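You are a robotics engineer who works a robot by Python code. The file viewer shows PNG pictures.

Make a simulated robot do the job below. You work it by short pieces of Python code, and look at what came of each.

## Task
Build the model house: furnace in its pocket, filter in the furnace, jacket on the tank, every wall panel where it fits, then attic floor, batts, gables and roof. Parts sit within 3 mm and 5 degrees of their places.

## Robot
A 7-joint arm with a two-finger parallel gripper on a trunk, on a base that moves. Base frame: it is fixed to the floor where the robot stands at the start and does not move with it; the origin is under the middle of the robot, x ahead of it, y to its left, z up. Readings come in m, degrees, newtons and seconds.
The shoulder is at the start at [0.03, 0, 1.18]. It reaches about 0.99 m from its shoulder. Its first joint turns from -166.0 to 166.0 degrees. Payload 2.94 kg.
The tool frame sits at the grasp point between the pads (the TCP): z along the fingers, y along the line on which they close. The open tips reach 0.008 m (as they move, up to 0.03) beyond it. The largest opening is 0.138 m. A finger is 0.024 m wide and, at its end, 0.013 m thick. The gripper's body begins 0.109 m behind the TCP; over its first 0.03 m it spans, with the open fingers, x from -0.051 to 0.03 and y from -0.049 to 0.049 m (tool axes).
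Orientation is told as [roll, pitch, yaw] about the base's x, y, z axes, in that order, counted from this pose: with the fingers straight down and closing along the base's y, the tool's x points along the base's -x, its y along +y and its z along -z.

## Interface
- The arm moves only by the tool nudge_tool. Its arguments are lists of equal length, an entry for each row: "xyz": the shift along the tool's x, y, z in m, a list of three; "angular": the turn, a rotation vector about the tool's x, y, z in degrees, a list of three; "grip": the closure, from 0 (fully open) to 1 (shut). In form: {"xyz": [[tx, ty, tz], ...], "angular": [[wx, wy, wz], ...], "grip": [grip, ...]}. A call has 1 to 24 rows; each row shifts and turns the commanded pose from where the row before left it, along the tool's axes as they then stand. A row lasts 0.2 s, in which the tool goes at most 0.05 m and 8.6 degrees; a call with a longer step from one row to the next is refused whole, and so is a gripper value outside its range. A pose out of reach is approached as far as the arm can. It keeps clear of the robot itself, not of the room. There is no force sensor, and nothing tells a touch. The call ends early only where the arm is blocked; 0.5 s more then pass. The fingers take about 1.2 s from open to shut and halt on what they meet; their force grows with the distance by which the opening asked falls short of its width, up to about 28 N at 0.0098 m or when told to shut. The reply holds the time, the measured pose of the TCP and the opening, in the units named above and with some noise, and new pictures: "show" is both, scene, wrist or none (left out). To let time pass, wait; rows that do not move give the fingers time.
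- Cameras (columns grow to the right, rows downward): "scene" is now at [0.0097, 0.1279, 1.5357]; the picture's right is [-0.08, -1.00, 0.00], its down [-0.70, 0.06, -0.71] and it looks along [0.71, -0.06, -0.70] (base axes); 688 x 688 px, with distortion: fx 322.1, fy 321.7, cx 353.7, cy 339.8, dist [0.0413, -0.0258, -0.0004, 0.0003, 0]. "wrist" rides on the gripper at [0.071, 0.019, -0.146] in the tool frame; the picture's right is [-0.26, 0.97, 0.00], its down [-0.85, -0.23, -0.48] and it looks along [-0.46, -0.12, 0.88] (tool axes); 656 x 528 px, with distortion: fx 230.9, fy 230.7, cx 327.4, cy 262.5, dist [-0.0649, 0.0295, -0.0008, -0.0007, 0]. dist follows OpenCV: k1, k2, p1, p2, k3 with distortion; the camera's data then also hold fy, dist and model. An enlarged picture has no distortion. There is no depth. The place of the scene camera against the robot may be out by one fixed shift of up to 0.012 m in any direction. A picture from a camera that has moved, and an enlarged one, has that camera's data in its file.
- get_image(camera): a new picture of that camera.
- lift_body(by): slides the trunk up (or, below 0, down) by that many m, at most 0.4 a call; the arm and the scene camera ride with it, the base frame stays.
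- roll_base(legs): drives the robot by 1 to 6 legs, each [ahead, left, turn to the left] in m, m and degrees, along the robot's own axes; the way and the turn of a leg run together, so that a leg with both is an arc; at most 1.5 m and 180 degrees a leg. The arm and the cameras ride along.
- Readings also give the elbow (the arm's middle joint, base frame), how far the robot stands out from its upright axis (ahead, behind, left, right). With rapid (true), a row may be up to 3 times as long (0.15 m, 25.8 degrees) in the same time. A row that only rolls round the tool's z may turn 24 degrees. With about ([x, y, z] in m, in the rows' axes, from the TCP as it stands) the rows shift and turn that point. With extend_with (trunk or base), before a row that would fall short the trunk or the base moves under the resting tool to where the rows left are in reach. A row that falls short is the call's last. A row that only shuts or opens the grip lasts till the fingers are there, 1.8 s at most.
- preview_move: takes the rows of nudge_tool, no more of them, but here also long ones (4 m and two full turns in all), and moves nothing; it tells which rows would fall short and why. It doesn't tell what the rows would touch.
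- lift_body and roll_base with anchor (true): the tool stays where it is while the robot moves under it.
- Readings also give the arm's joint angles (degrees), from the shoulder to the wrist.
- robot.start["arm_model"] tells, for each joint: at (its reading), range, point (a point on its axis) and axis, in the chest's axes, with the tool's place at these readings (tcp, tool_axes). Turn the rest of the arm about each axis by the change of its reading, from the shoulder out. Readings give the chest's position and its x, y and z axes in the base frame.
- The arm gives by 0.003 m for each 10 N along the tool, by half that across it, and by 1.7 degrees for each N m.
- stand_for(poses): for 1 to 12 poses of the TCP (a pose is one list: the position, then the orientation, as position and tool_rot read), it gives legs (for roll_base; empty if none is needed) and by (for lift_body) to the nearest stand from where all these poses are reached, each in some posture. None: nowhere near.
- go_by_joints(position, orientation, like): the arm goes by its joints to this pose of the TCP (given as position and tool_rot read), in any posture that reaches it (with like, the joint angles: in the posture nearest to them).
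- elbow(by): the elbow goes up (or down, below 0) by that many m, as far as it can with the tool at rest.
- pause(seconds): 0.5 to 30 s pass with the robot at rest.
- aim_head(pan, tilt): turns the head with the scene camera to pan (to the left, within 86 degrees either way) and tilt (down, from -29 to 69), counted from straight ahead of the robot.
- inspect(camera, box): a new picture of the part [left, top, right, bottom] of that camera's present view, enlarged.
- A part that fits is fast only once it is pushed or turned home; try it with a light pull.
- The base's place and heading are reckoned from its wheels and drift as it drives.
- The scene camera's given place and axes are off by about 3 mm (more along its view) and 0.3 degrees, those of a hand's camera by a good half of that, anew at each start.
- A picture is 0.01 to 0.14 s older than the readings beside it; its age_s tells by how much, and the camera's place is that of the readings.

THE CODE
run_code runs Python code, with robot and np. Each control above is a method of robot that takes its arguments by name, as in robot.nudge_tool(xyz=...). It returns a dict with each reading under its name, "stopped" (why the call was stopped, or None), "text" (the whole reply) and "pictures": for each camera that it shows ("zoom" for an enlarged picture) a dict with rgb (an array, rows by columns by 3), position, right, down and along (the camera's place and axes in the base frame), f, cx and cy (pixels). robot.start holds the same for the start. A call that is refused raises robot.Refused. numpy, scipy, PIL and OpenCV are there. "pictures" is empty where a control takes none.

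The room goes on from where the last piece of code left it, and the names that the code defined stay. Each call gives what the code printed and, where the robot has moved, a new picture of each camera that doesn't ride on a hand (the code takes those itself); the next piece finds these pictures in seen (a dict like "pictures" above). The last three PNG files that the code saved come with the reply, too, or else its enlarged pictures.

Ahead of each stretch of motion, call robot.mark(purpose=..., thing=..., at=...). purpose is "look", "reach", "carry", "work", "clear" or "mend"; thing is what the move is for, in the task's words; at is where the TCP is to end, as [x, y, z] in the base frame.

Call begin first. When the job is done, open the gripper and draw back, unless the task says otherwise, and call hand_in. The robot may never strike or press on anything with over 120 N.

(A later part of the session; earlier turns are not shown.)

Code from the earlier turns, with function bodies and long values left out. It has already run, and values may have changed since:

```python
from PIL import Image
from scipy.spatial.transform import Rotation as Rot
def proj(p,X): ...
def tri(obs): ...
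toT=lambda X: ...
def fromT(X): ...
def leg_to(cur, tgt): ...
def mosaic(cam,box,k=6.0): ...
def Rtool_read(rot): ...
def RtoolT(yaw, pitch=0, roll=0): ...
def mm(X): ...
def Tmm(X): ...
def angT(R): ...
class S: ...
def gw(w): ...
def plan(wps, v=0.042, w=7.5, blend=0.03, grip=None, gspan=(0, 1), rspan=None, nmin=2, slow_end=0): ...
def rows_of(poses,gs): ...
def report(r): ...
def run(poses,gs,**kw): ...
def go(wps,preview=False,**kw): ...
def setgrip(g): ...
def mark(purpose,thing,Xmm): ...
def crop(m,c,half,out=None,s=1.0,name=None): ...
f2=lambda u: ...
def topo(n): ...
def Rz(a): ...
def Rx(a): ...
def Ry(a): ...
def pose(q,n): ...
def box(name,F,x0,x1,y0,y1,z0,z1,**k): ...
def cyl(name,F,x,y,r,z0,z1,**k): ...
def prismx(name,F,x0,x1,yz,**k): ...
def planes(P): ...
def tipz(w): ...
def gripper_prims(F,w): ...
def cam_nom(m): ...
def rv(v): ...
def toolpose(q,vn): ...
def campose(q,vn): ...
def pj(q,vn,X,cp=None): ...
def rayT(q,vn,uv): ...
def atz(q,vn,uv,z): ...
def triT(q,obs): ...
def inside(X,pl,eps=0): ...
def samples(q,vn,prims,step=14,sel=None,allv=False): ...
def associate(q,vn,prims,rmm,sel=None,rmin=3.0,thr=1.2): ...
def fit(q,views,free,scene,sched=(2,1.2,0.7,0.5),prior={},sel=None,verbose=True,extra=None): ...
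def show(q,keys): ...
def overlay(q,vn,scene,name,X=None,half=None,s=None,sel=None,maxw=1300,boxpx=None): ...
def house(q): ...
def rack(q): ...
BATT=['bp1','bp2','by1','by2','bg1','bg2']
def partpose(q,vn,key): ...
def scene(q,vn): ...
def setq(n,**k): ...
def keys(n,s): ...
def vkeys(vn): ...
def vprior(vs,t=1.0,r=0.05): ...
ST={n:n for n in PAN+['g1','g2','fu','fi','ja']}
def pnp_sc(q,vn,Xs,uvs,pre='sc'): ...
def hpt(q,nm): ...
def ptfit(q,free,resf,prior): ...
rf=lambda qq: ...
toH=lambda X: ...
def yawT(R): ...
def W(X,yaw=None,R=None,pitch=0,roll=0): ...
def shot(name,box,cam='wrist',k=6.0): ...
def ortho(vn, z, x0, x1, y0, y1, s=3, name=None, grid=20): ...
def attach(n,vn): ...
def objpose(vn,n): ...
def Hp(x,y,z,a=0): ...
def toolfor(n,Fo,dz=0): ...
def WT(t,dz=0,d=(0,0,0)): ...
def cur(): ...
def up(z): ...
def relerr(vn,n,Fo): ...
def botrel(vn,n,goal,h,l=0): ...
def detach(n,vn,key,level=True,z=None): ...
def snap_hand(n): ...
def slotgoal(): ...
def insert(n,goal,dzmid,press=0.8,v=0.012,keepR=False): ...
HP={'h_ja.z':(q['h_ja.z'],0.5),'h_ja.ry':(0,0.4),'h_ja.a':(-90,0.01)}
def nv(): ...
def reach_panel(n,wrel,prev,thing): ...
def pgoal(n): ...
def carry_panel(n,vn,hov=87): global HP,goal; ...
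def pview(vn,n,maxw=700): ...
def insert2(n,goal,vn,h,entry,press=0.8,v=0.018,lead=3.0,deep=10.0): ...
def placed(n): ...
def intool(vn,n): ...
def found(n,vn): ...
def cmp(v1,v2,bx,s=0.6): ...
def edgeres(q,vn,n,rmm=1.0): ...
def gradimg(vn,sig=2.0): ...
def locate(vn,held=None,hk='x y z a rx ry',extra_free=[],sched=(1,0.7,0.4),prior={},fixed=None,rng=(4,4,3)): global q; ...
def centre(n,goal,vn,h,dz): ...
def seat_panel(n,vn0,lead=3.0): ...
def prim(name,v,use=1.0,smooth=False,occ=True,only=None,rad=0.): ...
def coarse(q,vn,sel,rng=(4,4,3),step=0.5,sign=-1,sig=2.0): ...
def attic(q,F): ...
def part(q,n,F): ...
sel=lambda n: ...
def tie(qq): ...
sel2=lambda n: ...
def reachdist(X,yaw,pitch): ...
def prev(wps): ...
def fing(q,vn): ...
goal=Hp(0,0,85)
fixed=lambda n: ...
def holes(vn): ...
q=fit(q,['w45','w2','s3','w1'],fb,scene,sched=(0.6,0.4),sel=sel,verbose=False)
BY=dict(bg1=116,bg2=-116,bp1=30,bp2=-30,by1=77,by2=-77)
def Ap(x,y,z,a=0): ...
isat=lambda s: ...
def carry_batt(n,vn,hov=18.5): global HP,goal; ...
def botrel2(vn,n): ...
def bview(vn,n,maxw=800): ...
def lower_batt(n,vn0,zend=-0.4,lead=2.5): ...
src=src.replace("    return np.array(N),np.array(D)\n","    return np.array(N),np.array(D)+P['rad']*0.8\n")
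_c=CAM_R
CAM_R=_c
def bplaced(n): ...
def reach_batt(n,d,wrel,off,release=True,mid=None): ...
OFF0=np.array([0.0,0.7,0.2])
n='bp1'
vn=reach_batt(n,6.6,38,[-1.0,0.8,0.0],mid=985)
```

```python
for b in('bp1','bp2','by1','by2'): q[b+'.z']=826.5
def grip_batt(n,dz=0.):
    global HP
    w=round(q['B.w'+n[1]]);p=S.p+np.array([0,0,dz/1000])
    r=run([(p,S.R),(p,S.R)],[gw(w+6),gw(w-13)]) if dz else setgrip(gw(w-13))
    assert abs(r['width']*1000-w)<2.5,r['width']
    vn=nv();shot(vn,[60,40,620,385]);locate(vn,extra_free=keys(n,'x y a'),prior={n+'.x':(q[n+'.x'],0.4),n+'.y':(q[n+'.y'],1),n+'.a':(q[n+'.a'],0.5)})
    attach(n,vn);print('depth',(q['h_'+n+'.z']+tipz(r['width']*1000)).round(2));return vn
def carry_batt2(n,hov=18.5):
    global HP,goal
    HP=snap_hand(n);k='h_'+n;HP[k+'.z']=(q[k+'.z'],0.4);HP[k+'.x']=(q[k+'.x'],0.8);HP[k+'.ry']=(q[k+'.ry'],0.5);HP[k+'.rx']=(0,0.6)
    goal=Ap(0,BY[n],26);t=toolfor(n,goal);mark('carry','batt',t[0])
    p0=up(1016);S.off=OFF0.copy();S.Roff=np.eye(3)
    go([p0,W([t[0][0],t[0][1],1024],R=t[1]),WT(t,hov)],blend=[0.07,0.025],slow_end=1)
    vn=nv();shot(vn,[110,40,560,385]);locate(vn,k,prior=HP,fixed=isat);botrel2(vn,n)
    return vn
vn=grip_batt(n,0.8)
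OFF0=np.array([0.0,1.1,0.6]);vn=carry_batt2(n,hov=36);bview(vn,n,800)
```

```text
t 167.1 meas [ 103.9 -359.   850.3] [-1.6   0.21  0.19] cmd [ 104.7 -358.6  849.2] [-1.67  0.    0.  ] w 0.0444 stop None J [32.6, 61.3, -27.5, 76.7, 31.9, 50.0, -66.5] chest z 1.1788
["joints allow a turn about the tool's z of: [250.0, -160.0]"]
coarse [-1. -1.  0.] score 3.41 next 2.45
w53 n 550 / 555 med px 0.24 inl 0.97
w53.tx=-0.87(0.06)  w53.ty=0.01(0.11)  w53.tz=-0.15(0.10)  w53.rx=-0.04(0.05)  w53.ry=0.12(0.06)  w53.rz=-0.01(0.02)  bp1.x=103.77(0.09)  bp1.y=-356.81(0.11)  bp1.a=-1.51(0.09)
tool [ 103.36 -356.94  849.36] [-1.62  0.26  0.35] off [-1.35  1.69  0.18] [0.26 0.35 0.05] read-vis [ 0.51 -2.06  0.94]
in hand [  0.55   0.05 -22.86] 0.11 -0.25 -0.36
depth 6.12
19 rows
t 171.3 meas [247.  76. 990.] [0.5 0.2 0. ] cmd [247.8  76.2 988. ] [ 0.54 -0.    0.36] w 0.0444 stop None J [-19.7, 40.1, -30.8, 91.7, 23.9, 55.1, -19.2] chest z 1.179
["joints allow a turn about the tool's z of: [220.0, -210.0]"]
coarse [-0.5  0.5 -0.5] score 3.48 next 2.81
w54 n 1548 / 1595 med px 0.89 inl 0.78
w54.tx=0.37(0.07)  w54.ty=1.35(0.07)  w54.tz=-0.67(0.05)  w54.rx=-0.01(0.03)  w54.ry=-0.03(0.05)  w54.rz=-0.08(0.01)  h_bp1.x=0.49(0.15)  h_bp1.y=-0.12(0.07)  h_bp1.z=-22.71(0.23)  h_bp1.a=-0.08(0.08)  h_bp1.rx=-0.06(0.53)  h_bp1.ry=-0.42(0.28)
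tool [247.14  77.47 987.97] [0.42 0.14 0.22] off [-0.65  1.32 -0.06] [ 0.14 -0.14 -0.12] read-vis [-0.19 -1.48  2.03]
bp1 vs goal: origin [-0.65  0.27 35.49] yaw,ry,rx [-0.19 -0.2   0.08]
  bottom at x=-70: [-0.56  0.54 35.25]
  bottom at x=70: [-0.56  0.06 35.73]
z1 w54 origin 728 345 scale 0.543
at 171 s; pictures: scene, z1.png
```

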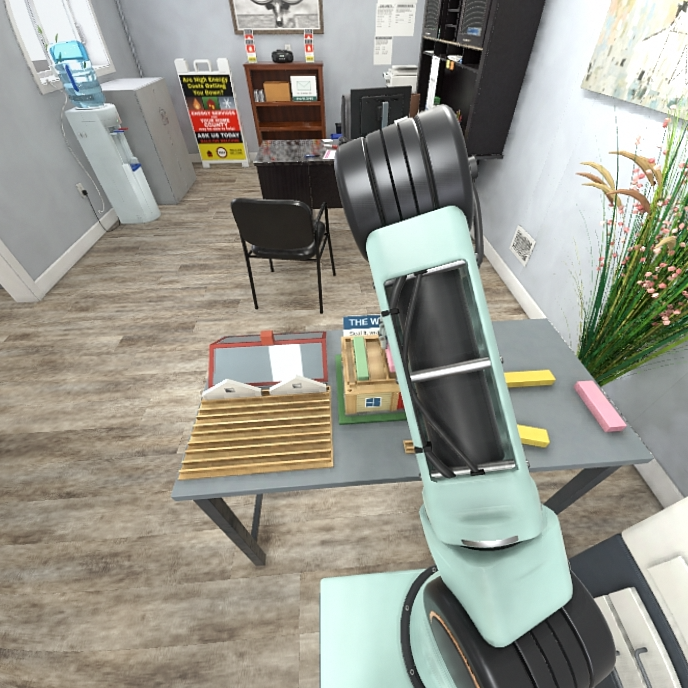

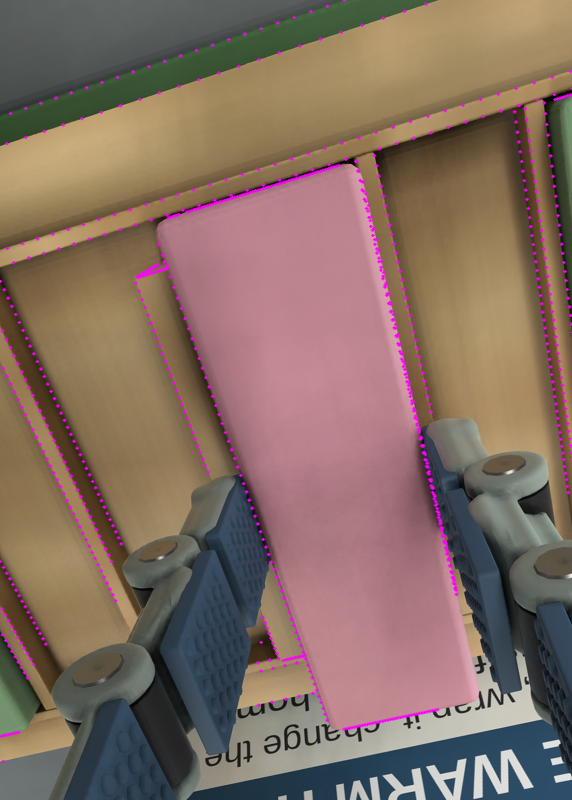

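```python
def lower_batt(n,vn0,zend=-0.4,z0=15.5):
    F=partpose(q,vn0,ST[n]);Rt,pt=toolpose(q,vn0)
    a=Rot.from_matrix(goal[0].T@F[0]).as_euler('ZYX',degrees=True)[0];Rc=Rz(-a) if abs(a)>0.15 else np.eye(3)
    b=F[0]@[0,0,-26]+F[1];bg=goal[0]@[0,0,-26]+goal[1];t1=(bg+Rc@(pt-b),Rc@Rt)
    k=max(1,int(np.ceil((z0-zend)/5.5)));zs=np.linspace(z0,zend,k+1)
    run([WT(t1,z) for z in zs],[S.g]*len(zs))
    vn=nv();shot(vn,[110,40,560,385]);locate(vn,'h_'+n,prior=HP,fixed=isat);botrel2(vn,n)
    return vn
vn=lower_batt(n,vn,zend=11.4,z0=33);bview(vn,n,800)
```

```text
t 172.7 meas [246.8  75.6 964.6] [0.5 0.1 0. ] cmd [248.4  75.9 963.9] [ 0.73 -0.    0.36] w 0.0444 stop None J [-19.0, 42.0, -29.6, 92.4, 24.9, 52.3, -19.9] chest z 1.179
["joints allow a turn about the tool's z of: [220.0, -210.0]"]
coarse [-1.   0.   0.5] score 3.34 next 2.78
w55 n 1522 / 1614 med px 0.74 inl 0.86
w55.tx=-1.38(0.05)  w55.ty=0.57(0.05)  w55.tz=-0.41(0.04)  w55.rx=-0.03(0.03)  w55.ry=0.02(0.04)  w55.rz=-0.09(0.01)  h_bp1.x=0.50(0.15)  h_bp1.y=-0.09(0.07)  h_bp1.z=-22.71(0.23)  h_bp1.a=-0.03(0.08)  h_bp1.rx=-0.03(0.53)  h_bp1.ry=-0.38(0.28)
tool [247.38  77.37 965.06] [0.5  0.18 0.15] off [-0.98  1.51  1.12] [ 0.18 -0.21 -0.24] read-vis [-0.57 -1.75 -0.46]
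bp1 vs goal: origin [-0.38  0.2  12.58] yaw,ry,rx [-0.08 -0.23  0.15]
  bottom at x=-70: [-0.27  0.36 12.3 ]
  bottom at x=70: [-0.27  0.17 12.87]
z1 w55 origin 728 345 scale 0.543
at 173 s; pictures: scene, z1.png
```

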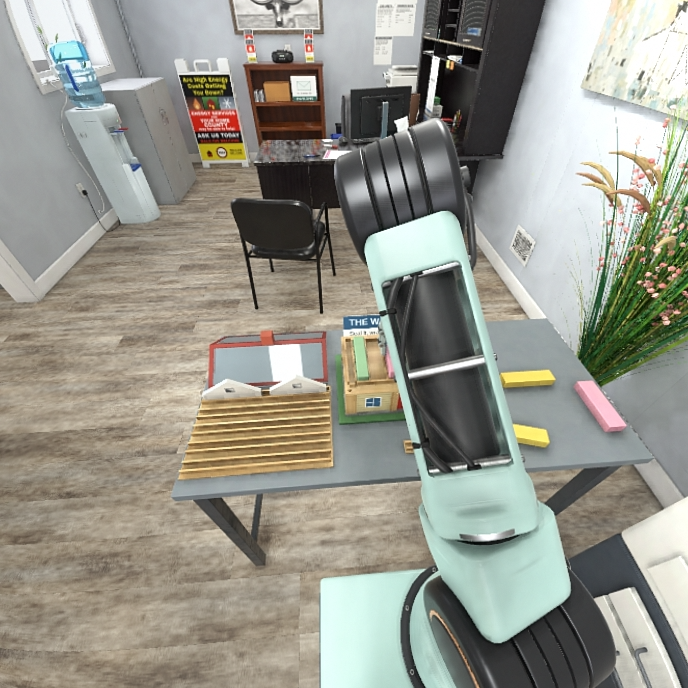

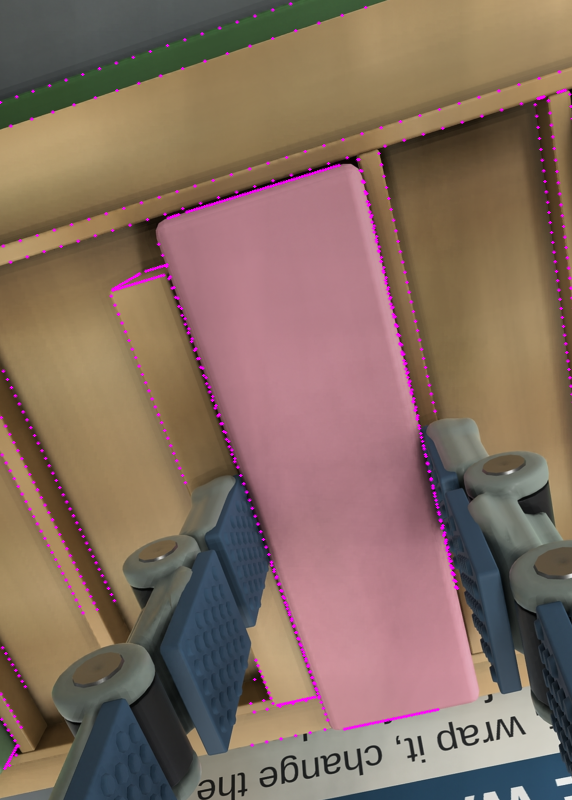

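```python
def release_batt(n,wrel):
    c=cur();mark('clear','batt',[c[0],c[1],1000]);setgrip(gw(wrel));bplaced(n)
    vn=nv();shot(vn,[110,40,560,385]);locate(vn,fixed=isat)
    global q
    k='p_'+n;d=coarse(q,vn,lambda s:s==n,rng=(2,2,14),sign=1,step=0.5)
    for e,x in zip('xyz',d):q[k+'.'+e]+=float(x)
    q=fit(q,[vn],keys(k,'x y z a ry'),scene,sched=(1,0.6,0.4),sel=lambda s:s==n);botrel2(vn,n);show(q,keys(k,'z ry'))
    return vn
vn=release_batt(n,52);bview(vn,n,700)
```

```text
t 173.4 meas [247.3  75.6 964.4] [0.5 0.1 0.5] cmd [248.4  75.9 963.9] [ 0.73 -0.    0.36] w 0.0521 stop None J [-18.9, 42.3, -29.6, 91.9, 24.7, 52.9, -19.7] chest z 1.179
["joints allow a turn about the tool's z of: [220.0, -210.0]"]
coarse [-0.5  0.   0. ] score 3.53 next 2.89
w56 n 1454 / 1553 med px 0.77 inl 0.87
w56.tx=-0.83(0.05)  w56.ty=0.33(0.04)  w56.tz=-0.03(0.04)  w56.rx=0.07(0.02)  w56.ry=0.00(0.04)  w56.rz=0.01(0.01)
tool [247.85  77.53 964.88] [0.46 0.14 0.54] off [-0.5   1.67  0.94] [ 0.14  0.18 -0.28] read-vis [-0.55 -1.9  -0.48]
coarse [-0.5  0.5 -0.5] score 4.21 next 3.68
w56 n 155 / 155 med px 0.07 inl 1.0
bp1 vs goal: origin [-0.7   0.64  0.12] yaw,ry,rx [-0.07 -0.1   0.  ]
  bottom at x=-70: [-0.65  0.72 -0.  ]
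  bottom at x=70: [-0.66  0.56  0.25]
p_bp1.z=929.89(0.29)  p_bp1.ry=-0.10(0.41)
z1 w56 origin 771 360 scale 0.499
at 173 s; pictures: scene, z1.png
```

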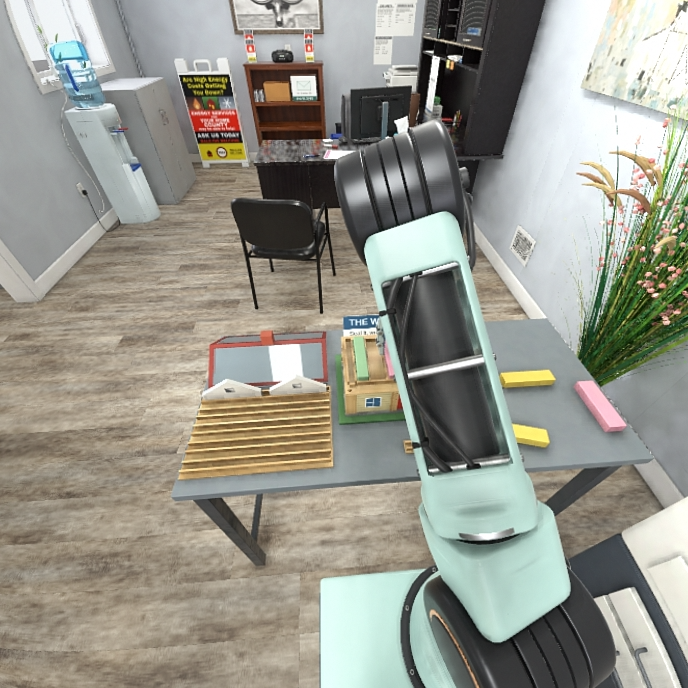

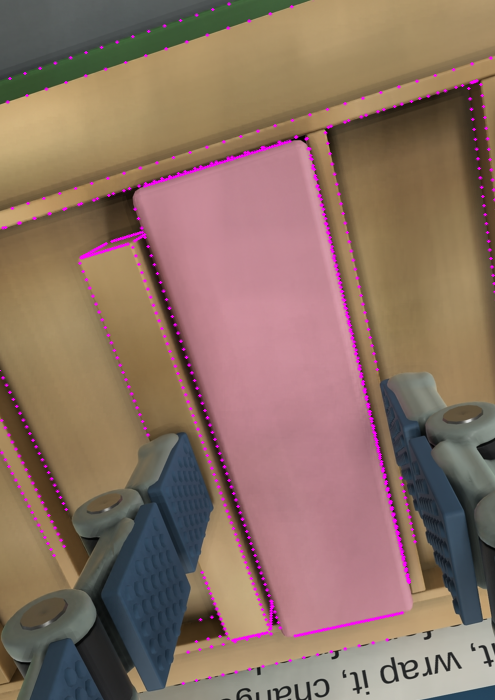

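```python
n='bp2'
vn=reach_batt(n,6.2,52,[-1.2,1.4,-0.3],release=False,mid=975);found(n,vn);bview(vn,n,500)
```

```text
20 rows
t 177.8 meas [ 136.2 -449.7  849.7] [ 0.7  0.3 -0.1] cmd [ 136.9 -450.9  849.6] [0.65 0.   0.  ] w 0.058 stop None J [42.9, 77.2, -27.8, 40.8, 29.9, 66.9, -62.7] chest z 1.1833
["joints allow a turn about the tool's z of: [240.0, -120.0]"]
coarse [-1.   0.5  0. ] score 3.67 next 3.04
w57 n 297 / 297 med px 0.29 inl 0.89
w57.tx=-1.43(0.23)  w57.ty=0.62(0.18)  w57.tz=-0.08(0.17)  w57.rx=0.04(0.06)  w57.ry=0.05(0.07)  w57.rz=-0.03(0.05)  bp2.x=135.56(0.20)  bp2.y=-449.35(0.17)  bp2.a=0.56(0.09)
tool [ 135.4  -448.34  849.57] [0.68 0.35 0.09] off [-1.48  2.52 -0.04] [0.35 0.09 0.03] read-vis [ 0.77 -1.4   0.13]
batt in tool [  0.19  -1.16 -23.06] depth 5.95
bp2 edge points 160 median px 0.57 contrast 28.9
z1 w57 origin 1024 346 scale 0.34
at 178 s; pictures: scene, z1.png
```

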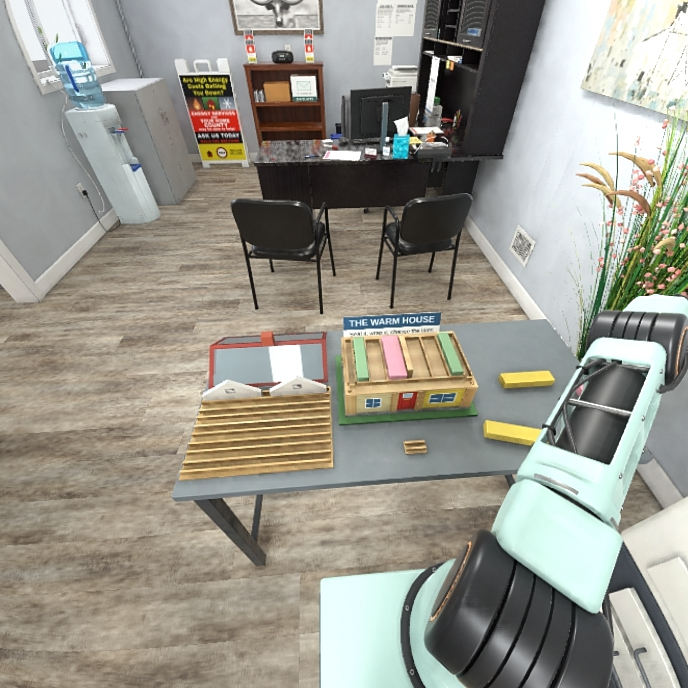

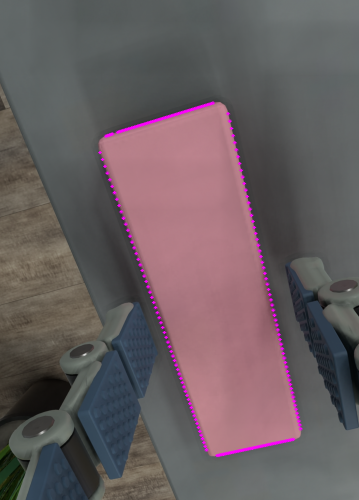

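```python
vn=grip_batt(n,0)
OFF0=np.array([-0.4,1.3,0.2]);vn=carry_batt2(n,hov=36);bview(vn,n,700)
```

```text
t 178.5 meas [ 136.3 -450.2  851.7] [ 0.7 -0.2 -0.1] cmd [ 136.9 -450.9  849.6] [0.65 0.   0.  ] w 0.0442 stop None J [42.5, 76.7, -27.9, 42.0, 29.9, 65.9, -62.9] chest z 1.1833
["joints allow a turn about the tool's z of: [240.0, -120.0]"]
coarse [-0.5 -1.   0.5] score 3.54 next 2.73
w58 n 277 / 277 med px 0.27 inl 0.96
w58.tx=-0.55(0.22)  w58.ty=-0.27(0.20)  w58.tz=-0.14(0.18)  w58.rx=0.03(0.06)  w58.ry=-0.04(0.07)  w58.rz=0.01(0.05)  bp2.x=135.37(0.19)  bp2.y=-448.66(0.19)  bp2.a=1.06(0.10)
tool [ 135.93 -448.65  850.07] [ 0.79 -0.14  0.  ] off [-0.95  2.2   0.46] [-0.14  0.    0.14] read-vis [ 0.4  -1.56  1.63]
in hand [ -0.56   0.05 -23.57] 0.27 0.14 -0.0
depth 5.43
19 rows
t 182.7 meas [248.4  16.9 990.3] [ 0.2  0.1 -0.2] cmd [249.7  16.  989.1] [ 0.54 -0.    0.  ] w 0.0442 stop None J [-12.5, 40.4, -29.8, 90.3, 23.2, 55.4, -24.4] chest z 1.1786
["joints allow a turn about the tool's z of: [220.0, -200.0]"]
coarse [ 0.  -0.5  0.5] score 3.41 next 2.74
w59 n 1340 / 1455 med px 0.58 inl 0.87
w59.tx=-0.11(0.07)  w59.ty=-0.51(0.07)  w59.tz=0.29(0.05)  w59.rx=-0.00(0.03)  w59.ry=-0.06(0.04)  w59.rz=-0.07(0.01)  h_bp2.x=-0.60(0.15)  h_bp2.y=-0.10(0.07)  h_bp2.z=-23.46(0.23)  h_bp2.a=0.07(0.08)  h_bp2.rx=0.01(0.54)  h_bp2.ry=0.03(0.28)
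tool [249.21  17.25 990.14] [ 0.12  0.12 -0.13] off [-0.51  1.29  1.  ] [ 0.12 -0.13 -0.42] read-vis [-0.81 -0.38  0.16]
bp2 vs goal: origin [-0.09  0.05 36.91] yaw,ry,rx [-0.36 -0.11  0.13]
  bottom at x=-70: [-0.04  0.54 36.78]
  bottom at x=70: [-0.04 -0.33 37.04]
z1 w59 origin 723 332 scale 0.475
at 183 s; pictures: scene, z1.png
```

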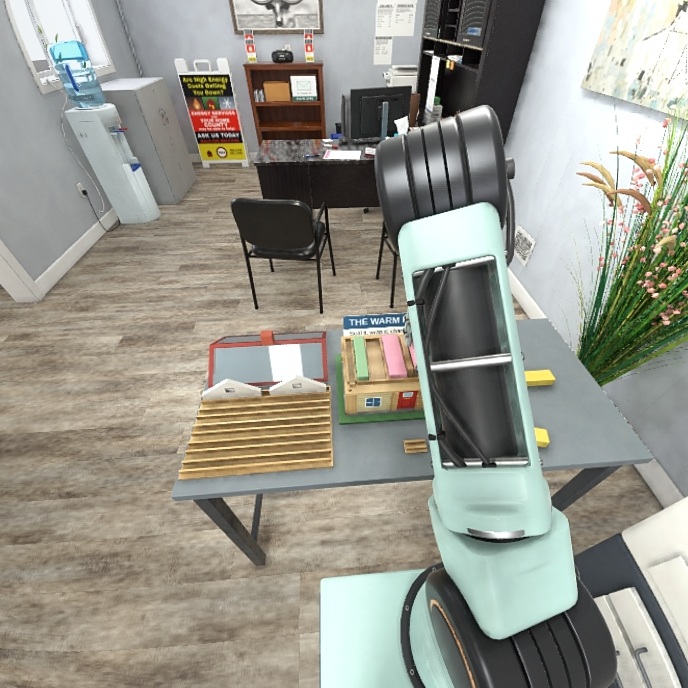

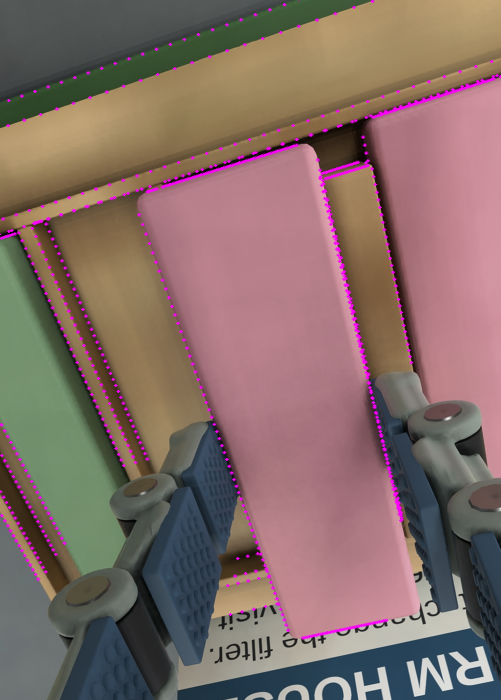

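```python
vn=lower_batt(n,vn,zend=11.6,z0=33.5)
t_,a_,F=relerr(vn,n,goal)
assert abs(t_[0])<0.8 and abs(t_[1])<0.7 and t_[2]<13 and abs(a_[0])<0.45
vn=release_batt(n,52);bview(vn,n,600)
```

```text
t 183.9 meas [248.6  16.8 964.8] [ 0.7  0.2 -0.2] cmd [249.8  15.9 963.8] [0.89 0.   0.01] w 0.0442 stop None J [-11.7, 42.3, -28.5, 91.2, 24.2, 52.5, -25.6] chest z 1.1786
["joints allow a turn about the tool's z of: [220.0, -200.0]"]
coarse [-1.   0.  -0.5] score 3.22 next 2.59
w60 n 1368 / 1475 med px 0.6 inl 0.89
w60.tx=-1.30(0.05)  w60.ty=-0.30(0.05)  w60.tz=-0.97(0.04)  w60.rx=0.02(0.02)  w60.ry=-0.06(0.04)  w60.rz=-0.06(0.01)  h_bp2.x=-0.60(0.15)  h_bp2.y=-0.07(0.08)  h_bp2.z=-23.49(0.23)  h_bp2.a=0.10(0.09)  h_bp2.rx=0.04(0.54)  h_bp2.ry=0.00(0.28)
tool [248.55  17.51 964.86] [ 0.58  0.19 -0.13] off [-1.21  1.65  1.03] [ 0.19 -0.13 -0.31] read-vis [ 0.07 -0.67 -0.06]
bp2 vs goal: origin [-0.75  0.37 11.6 ] yaw,ry,rx [ 0.14 -0.13  0.23]
  bottom at x=-70: [-0.7   0.3  11.44]
  bottom at x=70: [-0.7   0.65 11.75]
bp2 vs goal: origin [-0.75  0.37 11.6 ] yaw,ry,rx [ 0.14 -0.13  0.23]
t 184.4 meas [248.6  17.1 964.5] [ 0.6  0.3 -0.2] cmd [249.8  15.9 963.8] [0.89 0.   0.01] w 0.0527 stop None J [-11.5, 42.3, -28.4, 91.3, 24.3, 52.4, -25.8] chest z 1.1786
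["joints allow a turn about the tool's z of: [220.0, -200.0]"]
coarse [-0.5  0.   0. ] score 3.18 next 2.48
w61 n 1280 / 1374 med px 0.66 inl 0.86
w61.tx=-0.76(0.05)  w61.ty=0.70(0.05)  w61.tz=-0.15(0.04)  w61.rx=-0.04(0.02)  w61.ry=-0.07(0.04)  w61.rz=0.01(0.01)
tool [248.43  18.   964.6 ] [ 0.57  0.26 -0.17] off [-1.33  2.14  0.77] [ 0.25 -0.18 -0.32] read-vis [ 0.14 -0.88 -0.1 ]
coarse [-0.5  1.   4. ] score 3.71 next 3.4
w61 n 119 / 120 med px 0.42 inl 1.0
bp2 vs goal: origin [-0.73  1.25  4.74] yaw,ry,rx [ 0.22 -0.06 -0.  ]
  bottom at x=-70: [-0.7   0.98  4.67]
  bottom at x=70: [-0.71  1.52  4.81]
p_bp2.z=934.50(0.37)  p_bp2.ry=-0.06(0.49)
z1 w61 origin 748 343 scale 0.418
at 184 s; pictures: scene, z1.png
```

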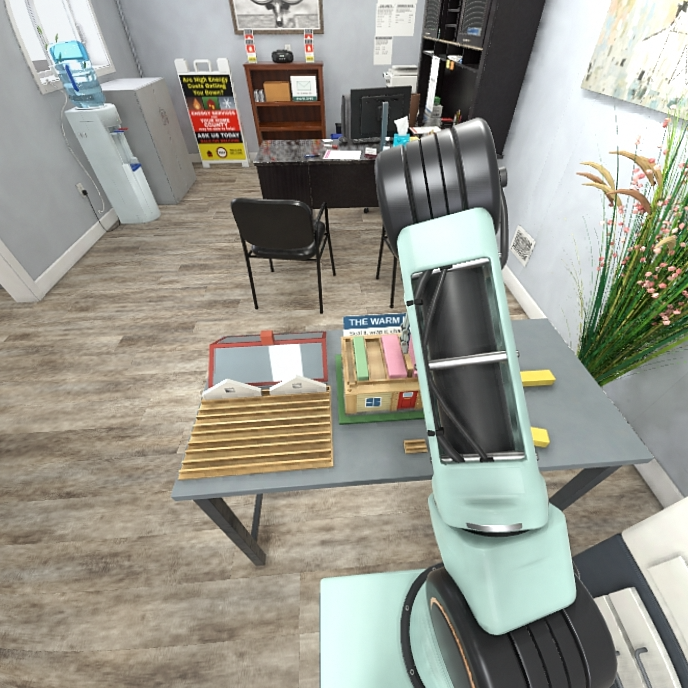

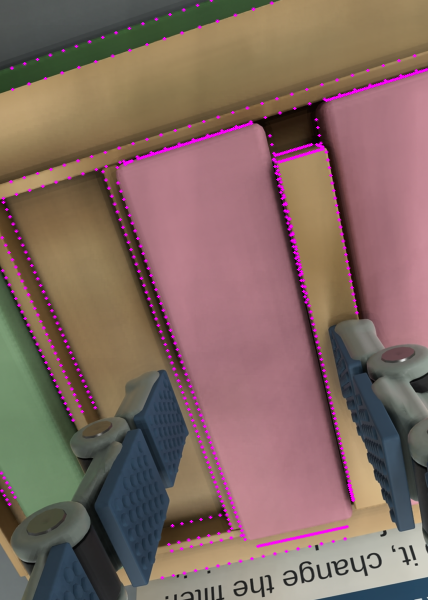

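```python
setq('p_bp2',z=q['at2.z']+26,ry=0);q['p_bp2.y']-=0.6
q=fit(q,[vn],keys('p_bp2','x y z a ry'),scene,sched=(0.8,0.5,0.4),sel=lambda s:s==n);botrel2(vn,n)
F=objpose(vn,n)[0];u1=pj(q,vn,F[0]@[70,0,0]+F[1]);u0=pj(q,vn,F[0]@[-70,0,0]+F[1])
a=overlay(q,vn,scene,None,boxpx=(u1[0]-220,u1[1]-130,u1[0]+220,u1[1]+130),s=1.5);b=overlay(q,vn,scene,None,boxpx=(u0[0]-220,u0[1]-130,u0[0]+220,u0[1]+130),s=1.5)
Image.fromarray(np.hstack([a[:385,:655],b[:385,:655]])).save('z1.png')
```

```text
w61 n 157 / 157 med px 0.16 inl 0.95
bp2 vs goal: origin [-0.31  0.4   0.89] yaw,ry,rx [ 0.01  0.99 -0.  ]
  bottom at x=-70: [-0.75  0.39  2.11]
  bottom at x=70: [-0.77  0.42 -0.32]
at 184 s; pictures: z1.png
```

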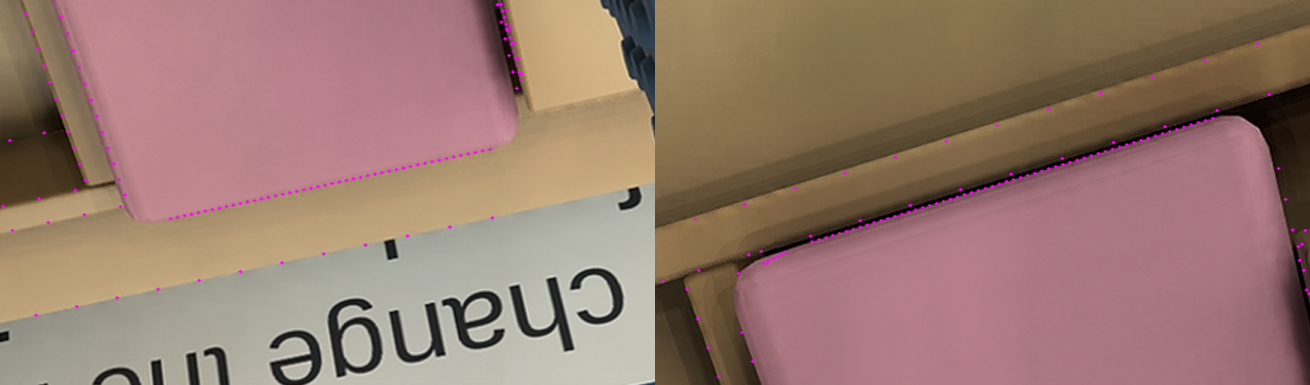

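```python
n='by2'
vn=reach_batt(n,6.8,52,[0.6,1.0,-0.2],release=False,mid=990);found(n,vn)
m=shot('s6',[325,310,495,430],'scene')
q=fit(q,['s6'],vkeys('s6'),scene,sched=(1,0.6),sel=lambda n:n[0]=='H',prior=vprior(['s6'],0.5,0.04))
bplaced('bp2')
fp=sum([keys('p_'+b,'x y z a ry') for b in('bg1','bg2','bp1','bp2')],[])+keys('at2','x y z a')
q=fit(q,['s6'],fp,scene,sched=(1.5,1,0.6),prior={k:(q.get(k,0),0.6 if k[-2:] in('.x','.y') else 3) for k in fp},sel=lambda s:s in BATT or isat(s))
def rel(k,ref):
    F=pose(q,ref);G=pose(q,k);return (F[0].T@(G[1]-F[1])).round(1),Rot.from_matrix(F[0].T@G[0]).as_euler('ZYX',degrees=True).round(2)
print('attic',rel('at2','H'))
for b in('bg1','bg2','bp1','bp2'):print(b,rel('p_'+b,'at2'),round(fit.sd['p_'+b+'.z'],2))
overlay(q,'s6',scene,'z1',boxpx=(60,100,980,600),maxw=1400)
```

```text
19 rows
t 188.7 meas [ 231.3 -304.1  850.3] [90.4  0.2  0.2] cmd [ 231.4 -304.6  849.5] [90.53  0.    0.  ] w 0.0504 stop None J [32.7, 67.5, -10.1, 57.4, 11.3, 56.2, -133.0] chest z 1.1824
["joints allow a turn about the tool's z of: [320.0, -60.0]"]
coarse [-1.  -1.   0.5] score 3.91 next 3.36
w62 n 259 / 259 med px 0.2 inl 1.0
w62.tx=-0.29(0.25)  w62.ty=-0.54(0.26)  w62.tz=0.55(0.22)  w62.rx=-0.01(0.08)  w62.ry=0.06(0.08)  w62.rz=-0.01(0.07)  by2.x=232.12(0.23)  by2.y=-303.61(0.24)  by2.a=90.49(0.09)
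tool [ 231.07 -304.31  849.48] [90.4   0.07  0.25] off [-0.32  0.28  0.  ] [ 0.07  0.25 -0.12] read-vis [0.26 0.24 0.82]
batt in tool [  0.67  -1.16 -22.98] depth 6.6
by2 edge points 155 median px 0.14 contrast 34.6
s6 n 282 / 282 med px 0.67 inl 0.95
s6 n 956 / 988 med px 0.26 inl 0.92
attic (array([ 0.7,  0.1, 85.1]), array([0.09, 0.  , 0.  ]))
bg1 (array([ -0.1, 116.1,  26.2]), array([ 0.02, -0.15,  0.  ])) 2.12
bg2 (array([  -0.5, -116. ,   24.8]), array([ 0.36, -1.08,  0.  ])) 1.04
bp1 (array([-0.9, 30.8, 25.5]), array([ 0.08, -0.33, -0.  ])) 1.5
bp2 (array([ -0.3, -30. ,  25. ]), array([ 0.23, -0.15,  0.  ])) 1.31
z1 s6 origin 60 100 scale 1.522
at 189 s; pictures: scene, z1.png
```

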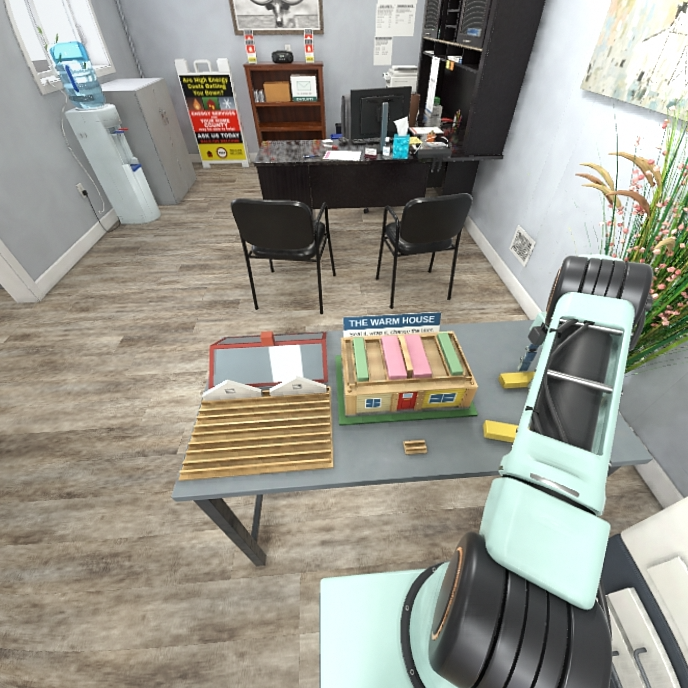

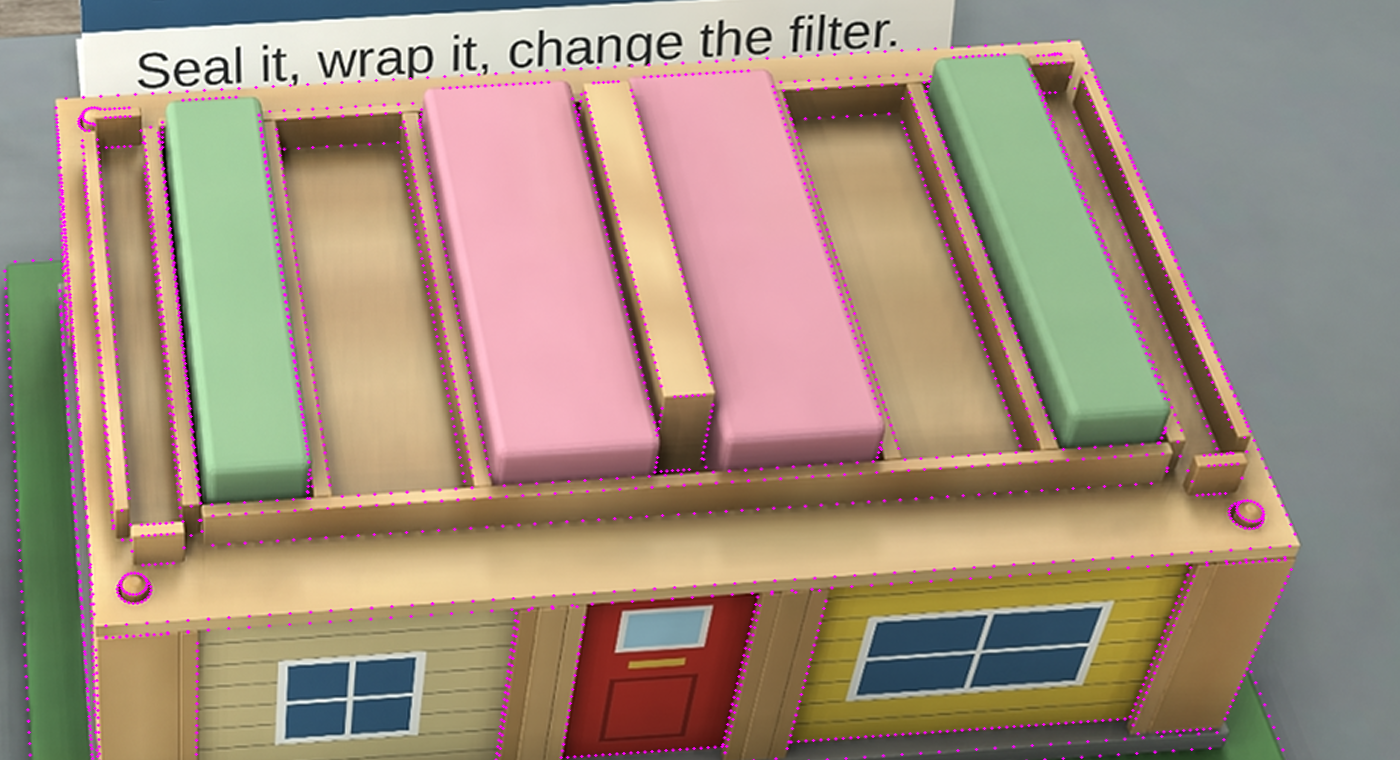

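```python
for b in('bg1','bg2','bp1','bp2'): bplaced(b);q['p_'+b+'.ry']=0.
vn=grip_batt(n,0)
OFF0=np.array([-0.6,1.4,0.7]);vn=carry_batt2(n,hov=18.5);bview(vn,n,700)
```

```text
t 189.4 meas [ 231.3 -303.9  850.5] [90.4  0.1  0.2] cmd [ 231.4 -304.6  849.5] [90.53  0.    0.  ] w 0.0366 stop None J [32.7, 67.4, -10.1, 57.5, 11.2, 56.1, -133.0] chest z 1.1824
["joints allow a turn about the tool's z of: [320.0, -60.0]"]
coarse [ 0.5 -1.   1.5] score 3.7 next 3.41
w63 n 240 / 241 med px 0.19 inl 0.94
w63.tx=0.21(0.26)  w63.ty=-0.66(0.30)  w63.tz=1.00(0.25)  w63.rx=0.01(0.08)  w63.ry=0.06(0.08)  w63.rz=0.03(0.08)  by2.x=231.65(0.25)  by2.y=-303.25(0.28)  by2.a=90.19(0.11)
tool [ 231.59 -304.43  850.17] [90.43  0.03  0.23] off [0.21 0.16 0.7 ] [ 0.03  0.23 -0.09] read-vis [-0.29  0.49  0.33]
in hand [  1.16  -0.16 -23.67] -0.24 -0.23 0.03
depth 5.87
20 rows
t 193.8 meas [247.5 -30.3 970.5] [0.6 0.1 0. ] cmd [249.  -31.  971.1] [ 0.63  0.   -0.03] w 0.0366 stop None J [-6.2, 42.9, -28.2, 89.0, 23.5, 54.1, -29.7] chest z 1.1797
["joints allow a turn about the tool's z of: [230.0, -200.0]"]
coarse [-0.5  0.  -0.5] score 3.43 next 2.57
w64 n 1035 / 1066 med px 0.51 inl 0.83
w64.tx=-0.10(0.06)  w64.ty=0.59(0.05)  w64.tz=0.03(0.07)  w64.rx=0.03(0.03)  w64.ry=-0.00(0.04)  w64.rz=-0.05(0.02)  h_by2.x=0.65(0.16)  h_by2.y=-0.15(0.11)  h_by2.z=-23.32(0.28)  h_by2.a=-0.16(0.09)  h_by2.rx=0.20(0.36)  h_by2.ry=-0.17(0.33)
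tool [247.97 -29.97 970.47] [0.59 0.11 0.1 ] off [-1.08  1.06 -0.65] [ 0.11  0.14 -0.04] read-vis [-0.5  -0.35  0.03]
by2 vs goal: origin [-1.06 -0.34 17.51] yaw,ry,rx [-0.2  -0.07  0.3 ]
  bottom at x=-70: [-1.02  0.04 17.43]
  bottom at x=70: [-1.02 -0.44 17.59]
z1 w64 origin 731 348 scale 0.478
at 194 s; pictures: scene, z1.png
```

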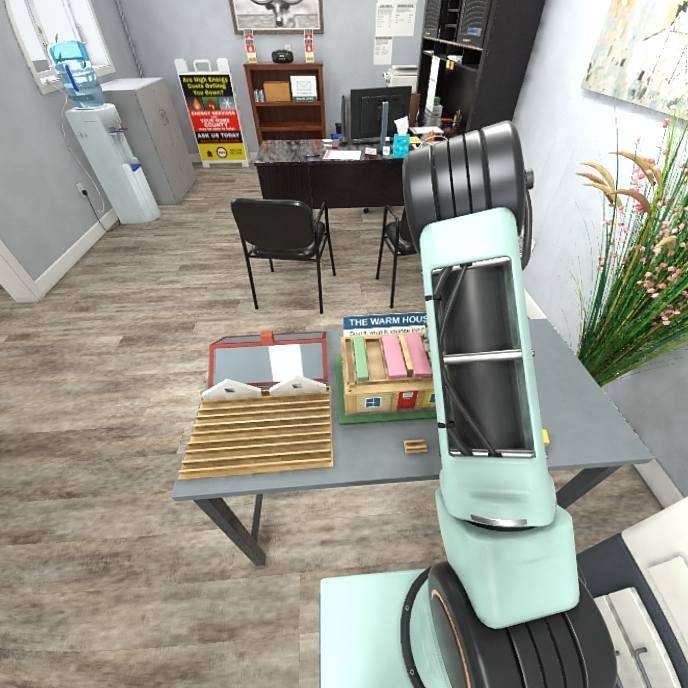

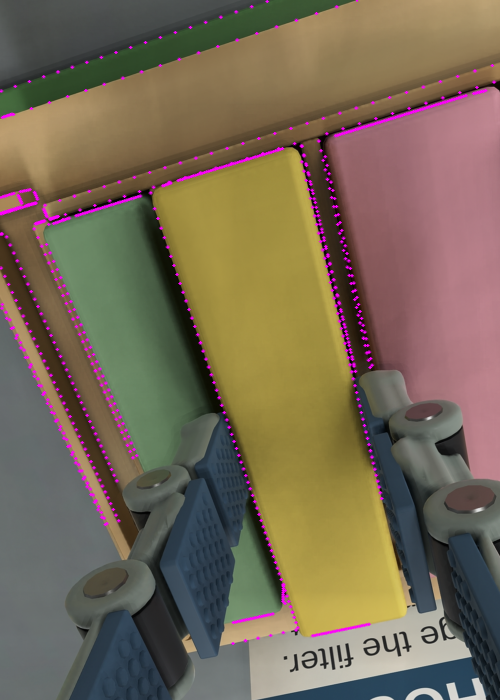

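```python
def release_batt(n,wrel):
    global q
    c=cur();mark('clear','batt',[c[0],c[1],1000]);setgrip(gw(wrel));bplaced(n)
    vn=nv();shot(vn,[110,40,560,385]);locate(vn,fixed=isat);k='p_'+n
    q=fit(q,[vn],keys(k,'x y z a ry'),scene,sched=(1.2,0.6,0.4),sel=lambda s:s==n);botrel2(vn,n);found(n,vn)
    return vn
S.off[0]-=0.15
vn=lower_batt(n,vn,zend=6.2,z0=15.5)
t_,a_,F=relerr(vn,n,goal)
assert t_[2]<9 and abs(a_[1])<1 and found(n,vn)
vn=release_batt(n,44);bview(vn,n,700)
```

```text
t 194.8 meas [250.1 -29.9 959.7] [0.6 0.1 0. ] cmd [250.2 -30.8 959.8] [ 0.83  0.   -0.03] w 0.0366 stop None J [-5.9, 44.0, -27.7, 89.0, 23.9, 53.0, -29.9] chest z 1.1797
["joints allow a turn about the tool's z of: [230.0, -200.0]"]
coarse [-1.   0.5  0. ] score 3.36 next 2.71
w65 n 1093 / 1098 med px 0.74 inl 0.8
w65.tx=-1.34(0.05)  w65.ty=1.00(0.05)  w65.tz=-0.32(0.07)  w65.rx=0.02(0.03)  w65.ry=0.00(0.04)  w65.rz=-0.04(0.02)  h_by2.x=0.65(0.17)  h_by2.y=0.06(0.11)  h_by2.z=-23.39(0.29)  h_by2.a=0.09(0.10)  h_by2.rx=0.06(0.39)  h_by2.ry=-0.07(0.35)
tool [249.19 -29.21 959.5 ] [0.61 0.23 0.09] off [-1.03  1.62 -0.32] [ 0.23  0.13 -0.22] read-vis [ 0.92 -0.64  0.2 ]
by2 vs goal: origin [0.19 0.68 6.46] yaw,ry,rx [0.06 0.02 0.3 ]
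  bottom at x=-70: [0.18 0.73 6.48]
  bottom at x=70: [0.18 0.89 6.44]
by2 vs goal: origin [0.19 0.68 6.46] yaw,ry,rx [0.06 0.02 0.3 ]
by2 edge points 122 median px 0.65 contrast 36.2
t 195.4 meas [250.1 -29.7 959.7] [0.6 0.1 0. ] cmd [250.2 -30.8 959.8] [ 0.83  0.   -0.03] w 0.0446 stop None J [-6.0, 43.9, -27.7, 89.1, 23.9, 53.0, -29.9] chest z 1.1797
["joints allow a turn about the tool's z of: [230.0, -200.0]"]
coarse [-1.   0.   0.5] score 3.38 next 2.69
w66 n 1021 / 1025 med px 0.76 inl 0.86
w66.tx=-1.35(0.05)  w66.ty=0.83(0.05)  w66.tz=-0.17(0.07)  w66.rx=-0.01(0.03)  w66.ry=0.01(0.04)  w66.rz=-0.03(0.02)
tool [249.06 -29.18 959.69] [0.63 0.18 0.08] off [-1.16  1.65 -0.13] [ 0.18  0.12 -0.2 ] read-vis [ 1.02 -0.54  0.01]
w66 n 146 / 149 med px 0.1 inl 0.99
by2 vs goal: origin [-0.08  0.42 -0.21] yaw,ry,rx [-0.05 -0.27 -0.  ]
  bottom at x=-70: [ 0.04  0.48 -0.54]
  bottom at x=70: [0.04 0.37 0.12]
by2 edge points 146 median px 0.1 contrast 30.6
z1 w66 origin 753 359 scale 0.491
at 195 s; pictures: scene, z1.png
```

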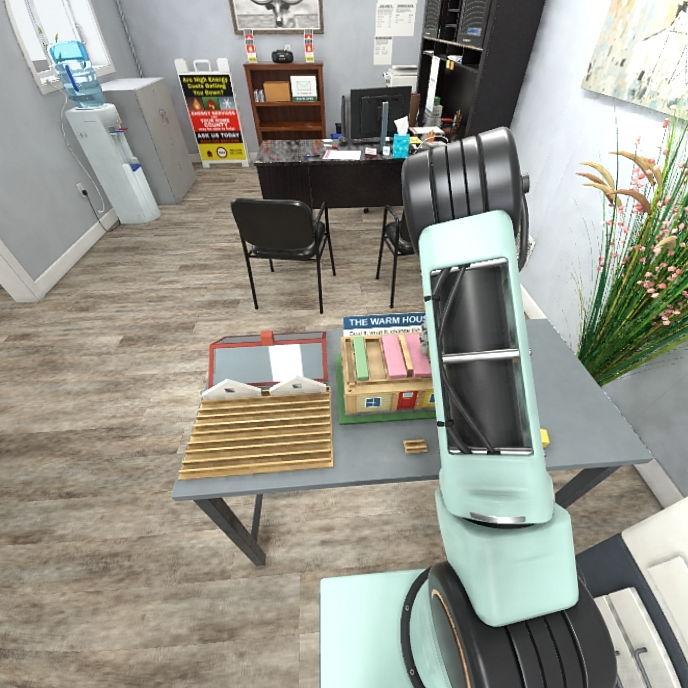

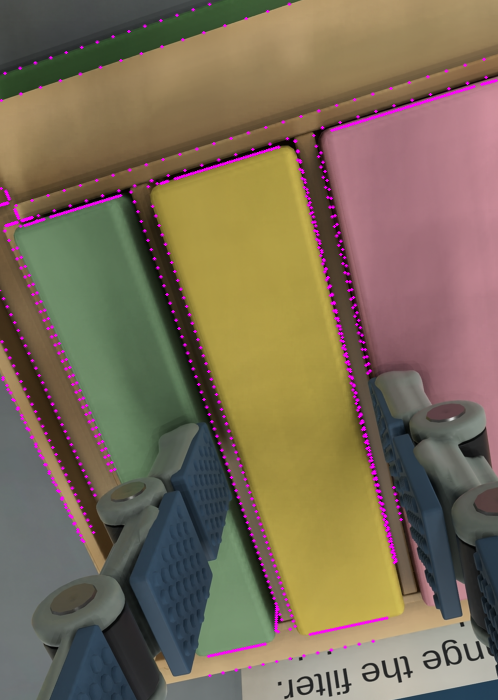

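```python
n='by1'
vn=reach_batt(n,7.0,44,[0.3,0.5,0.0],release=False,mid=1000);t_=intool(vn,n);assert found(n,vn) and np.abs(t_[:2]).max()<3 and 5.8<t_[2]+tipz(36)<9
vn=grip_batt(n,0)
OFF0=np.array([-0.6,1.4,0.2]);vn=carry_batt2(n,hov=18.5);bview(vn,n,700)
```

```text
18 rows
t 199.2 meas [  68.4 -200.5  850.4] [74.4   0.15  0.17] cmd [  70.7 -201.9  849.1] [74.48  0.    0.  ] w 0.0491 stop None J [30.6, 43.9, -10.7, 109.7, 15.9, 28.0, -126.6] chest z 1.1794
["joints allow a turn about the tool's z of: [340.0, -110.0]"]
coarse [-1.   0.5  1. ] score 3.73 next 3.29
w67 n 186 / 187 med px 0.16 inl 1.0
w67.tx=0.50(0.27)  w67.ty=1.20(0.31)  w67.tz=0.07(0.22)  w67.rx=-0.01(0.10)  w67.ry=0.01(0.09)  w67.rz=0.05(0.09)  by1.x=70.77(0.24)  by1.y=-201.33(0.28)  by1.a=74.39(0.10)
tool [  69.14 -199.94  849.55] [74.38 -0.    0.22] off [-1.6   1.99  0.47] [-0.    0.22 -0.1 ] read-vis [-0.76 -0.54  0.85]
batt in tool [ -0.87  -2.03 -23.04] depth 6.53
by1 edge points 156 median px 0.15 contrast 33.4
t 200.0 meas [  68.4 -200.5  850.7] [74.4   0.12  0.07] cmd [  70.7 -201.9  849.1] [74.48  0.    0.  ] w 0.0364 stop None J [30.6, 43.9, -10.7, 109.7, 15.9, 28.0, -126.6] chest z 1.1794
["joints allow a turn about the tool's z of: [340.0, -110.0]"]
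coarse [ 1.5 -1.   1. ] score 4.03 next 3.58
w68 n 136 / 137 med px 0.66 inl 0.95
w68.tx=2.05(0.30)  w68.ty=-0.05(0.88)  w68.tz=0.94(0.28)  w68.rx=0.02(0.10)  w68.ry=-0.03(0.10)  w68.rz=-0.01(0.09)  by1.x=70.77(0.27)  by1.y=-201.31(0.87)  by1.a=74.31(0.12)
tool [  70.64 -201.16  850.6 ] [74.33 -0.01  0.12] off [-0.1   0.77  1.52] [-0.01  0.12 -0.14] read-vis [-2.26  0.69  0.1 ]
in hand [ -0.09  -0.21 -24.1 ] -0.02 -0.12 -0.04
depth 5.45
18 rows
t 204.0 meas [249.8 124.4 972.1] [0.5 0.2 0. ] cmd [248.6 123.  972.1] [ 0.63 -0.    0.04] w 0.0364 stop None J [-21.5, 40.6, -25.8, 92.0, 21.1, 52.3, -12.1] chest z 1.18
["joints allow a turn about the tool's z of: [210.0, -220.0]"]
coarse [0. 0. 0.] score 3.46 next 2.57
w69 n 1013 / 1018 med px 0.87 inl 0.73
w69.tx=-0.41(0.08)  w69.ty=0.10(0.06)  w69.tz=0.21(0.09)  w69.rx=-0.02(0.03)  w69.ry=-0.10(0.06)  w69.rz=0.01(0.02)  h_by1.x=-0.93(0.17)  h_by1.y=-0.20(0.12)  h_by1.z=-23.77(0.31)  h_by1.a=0.00(0.10)  h_by1.rx=0.14(0.38)  h_by1.ry=-0.12(0.37)
tool [248.64 124.83 971.6 ] [0.56 0.08 0.05] off [ 0.01  1.87 -0.45] [ 0.08  0.   -0.07] read-vis [ 1.19 -0.44  0.5 ]
by1 vs goal: origin [-0.22  0.39 18.18] yaw,ry,rx [-0.07 -0.08  0.22]
  bottom at x=-70: [-0.19  0.58 18.09]
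  bottom at x=70: [-0.19  0.41 18.28]
z1 w69 origin 723 329 scale 0.475
at 204 s; pictures: scene, z1.png
```

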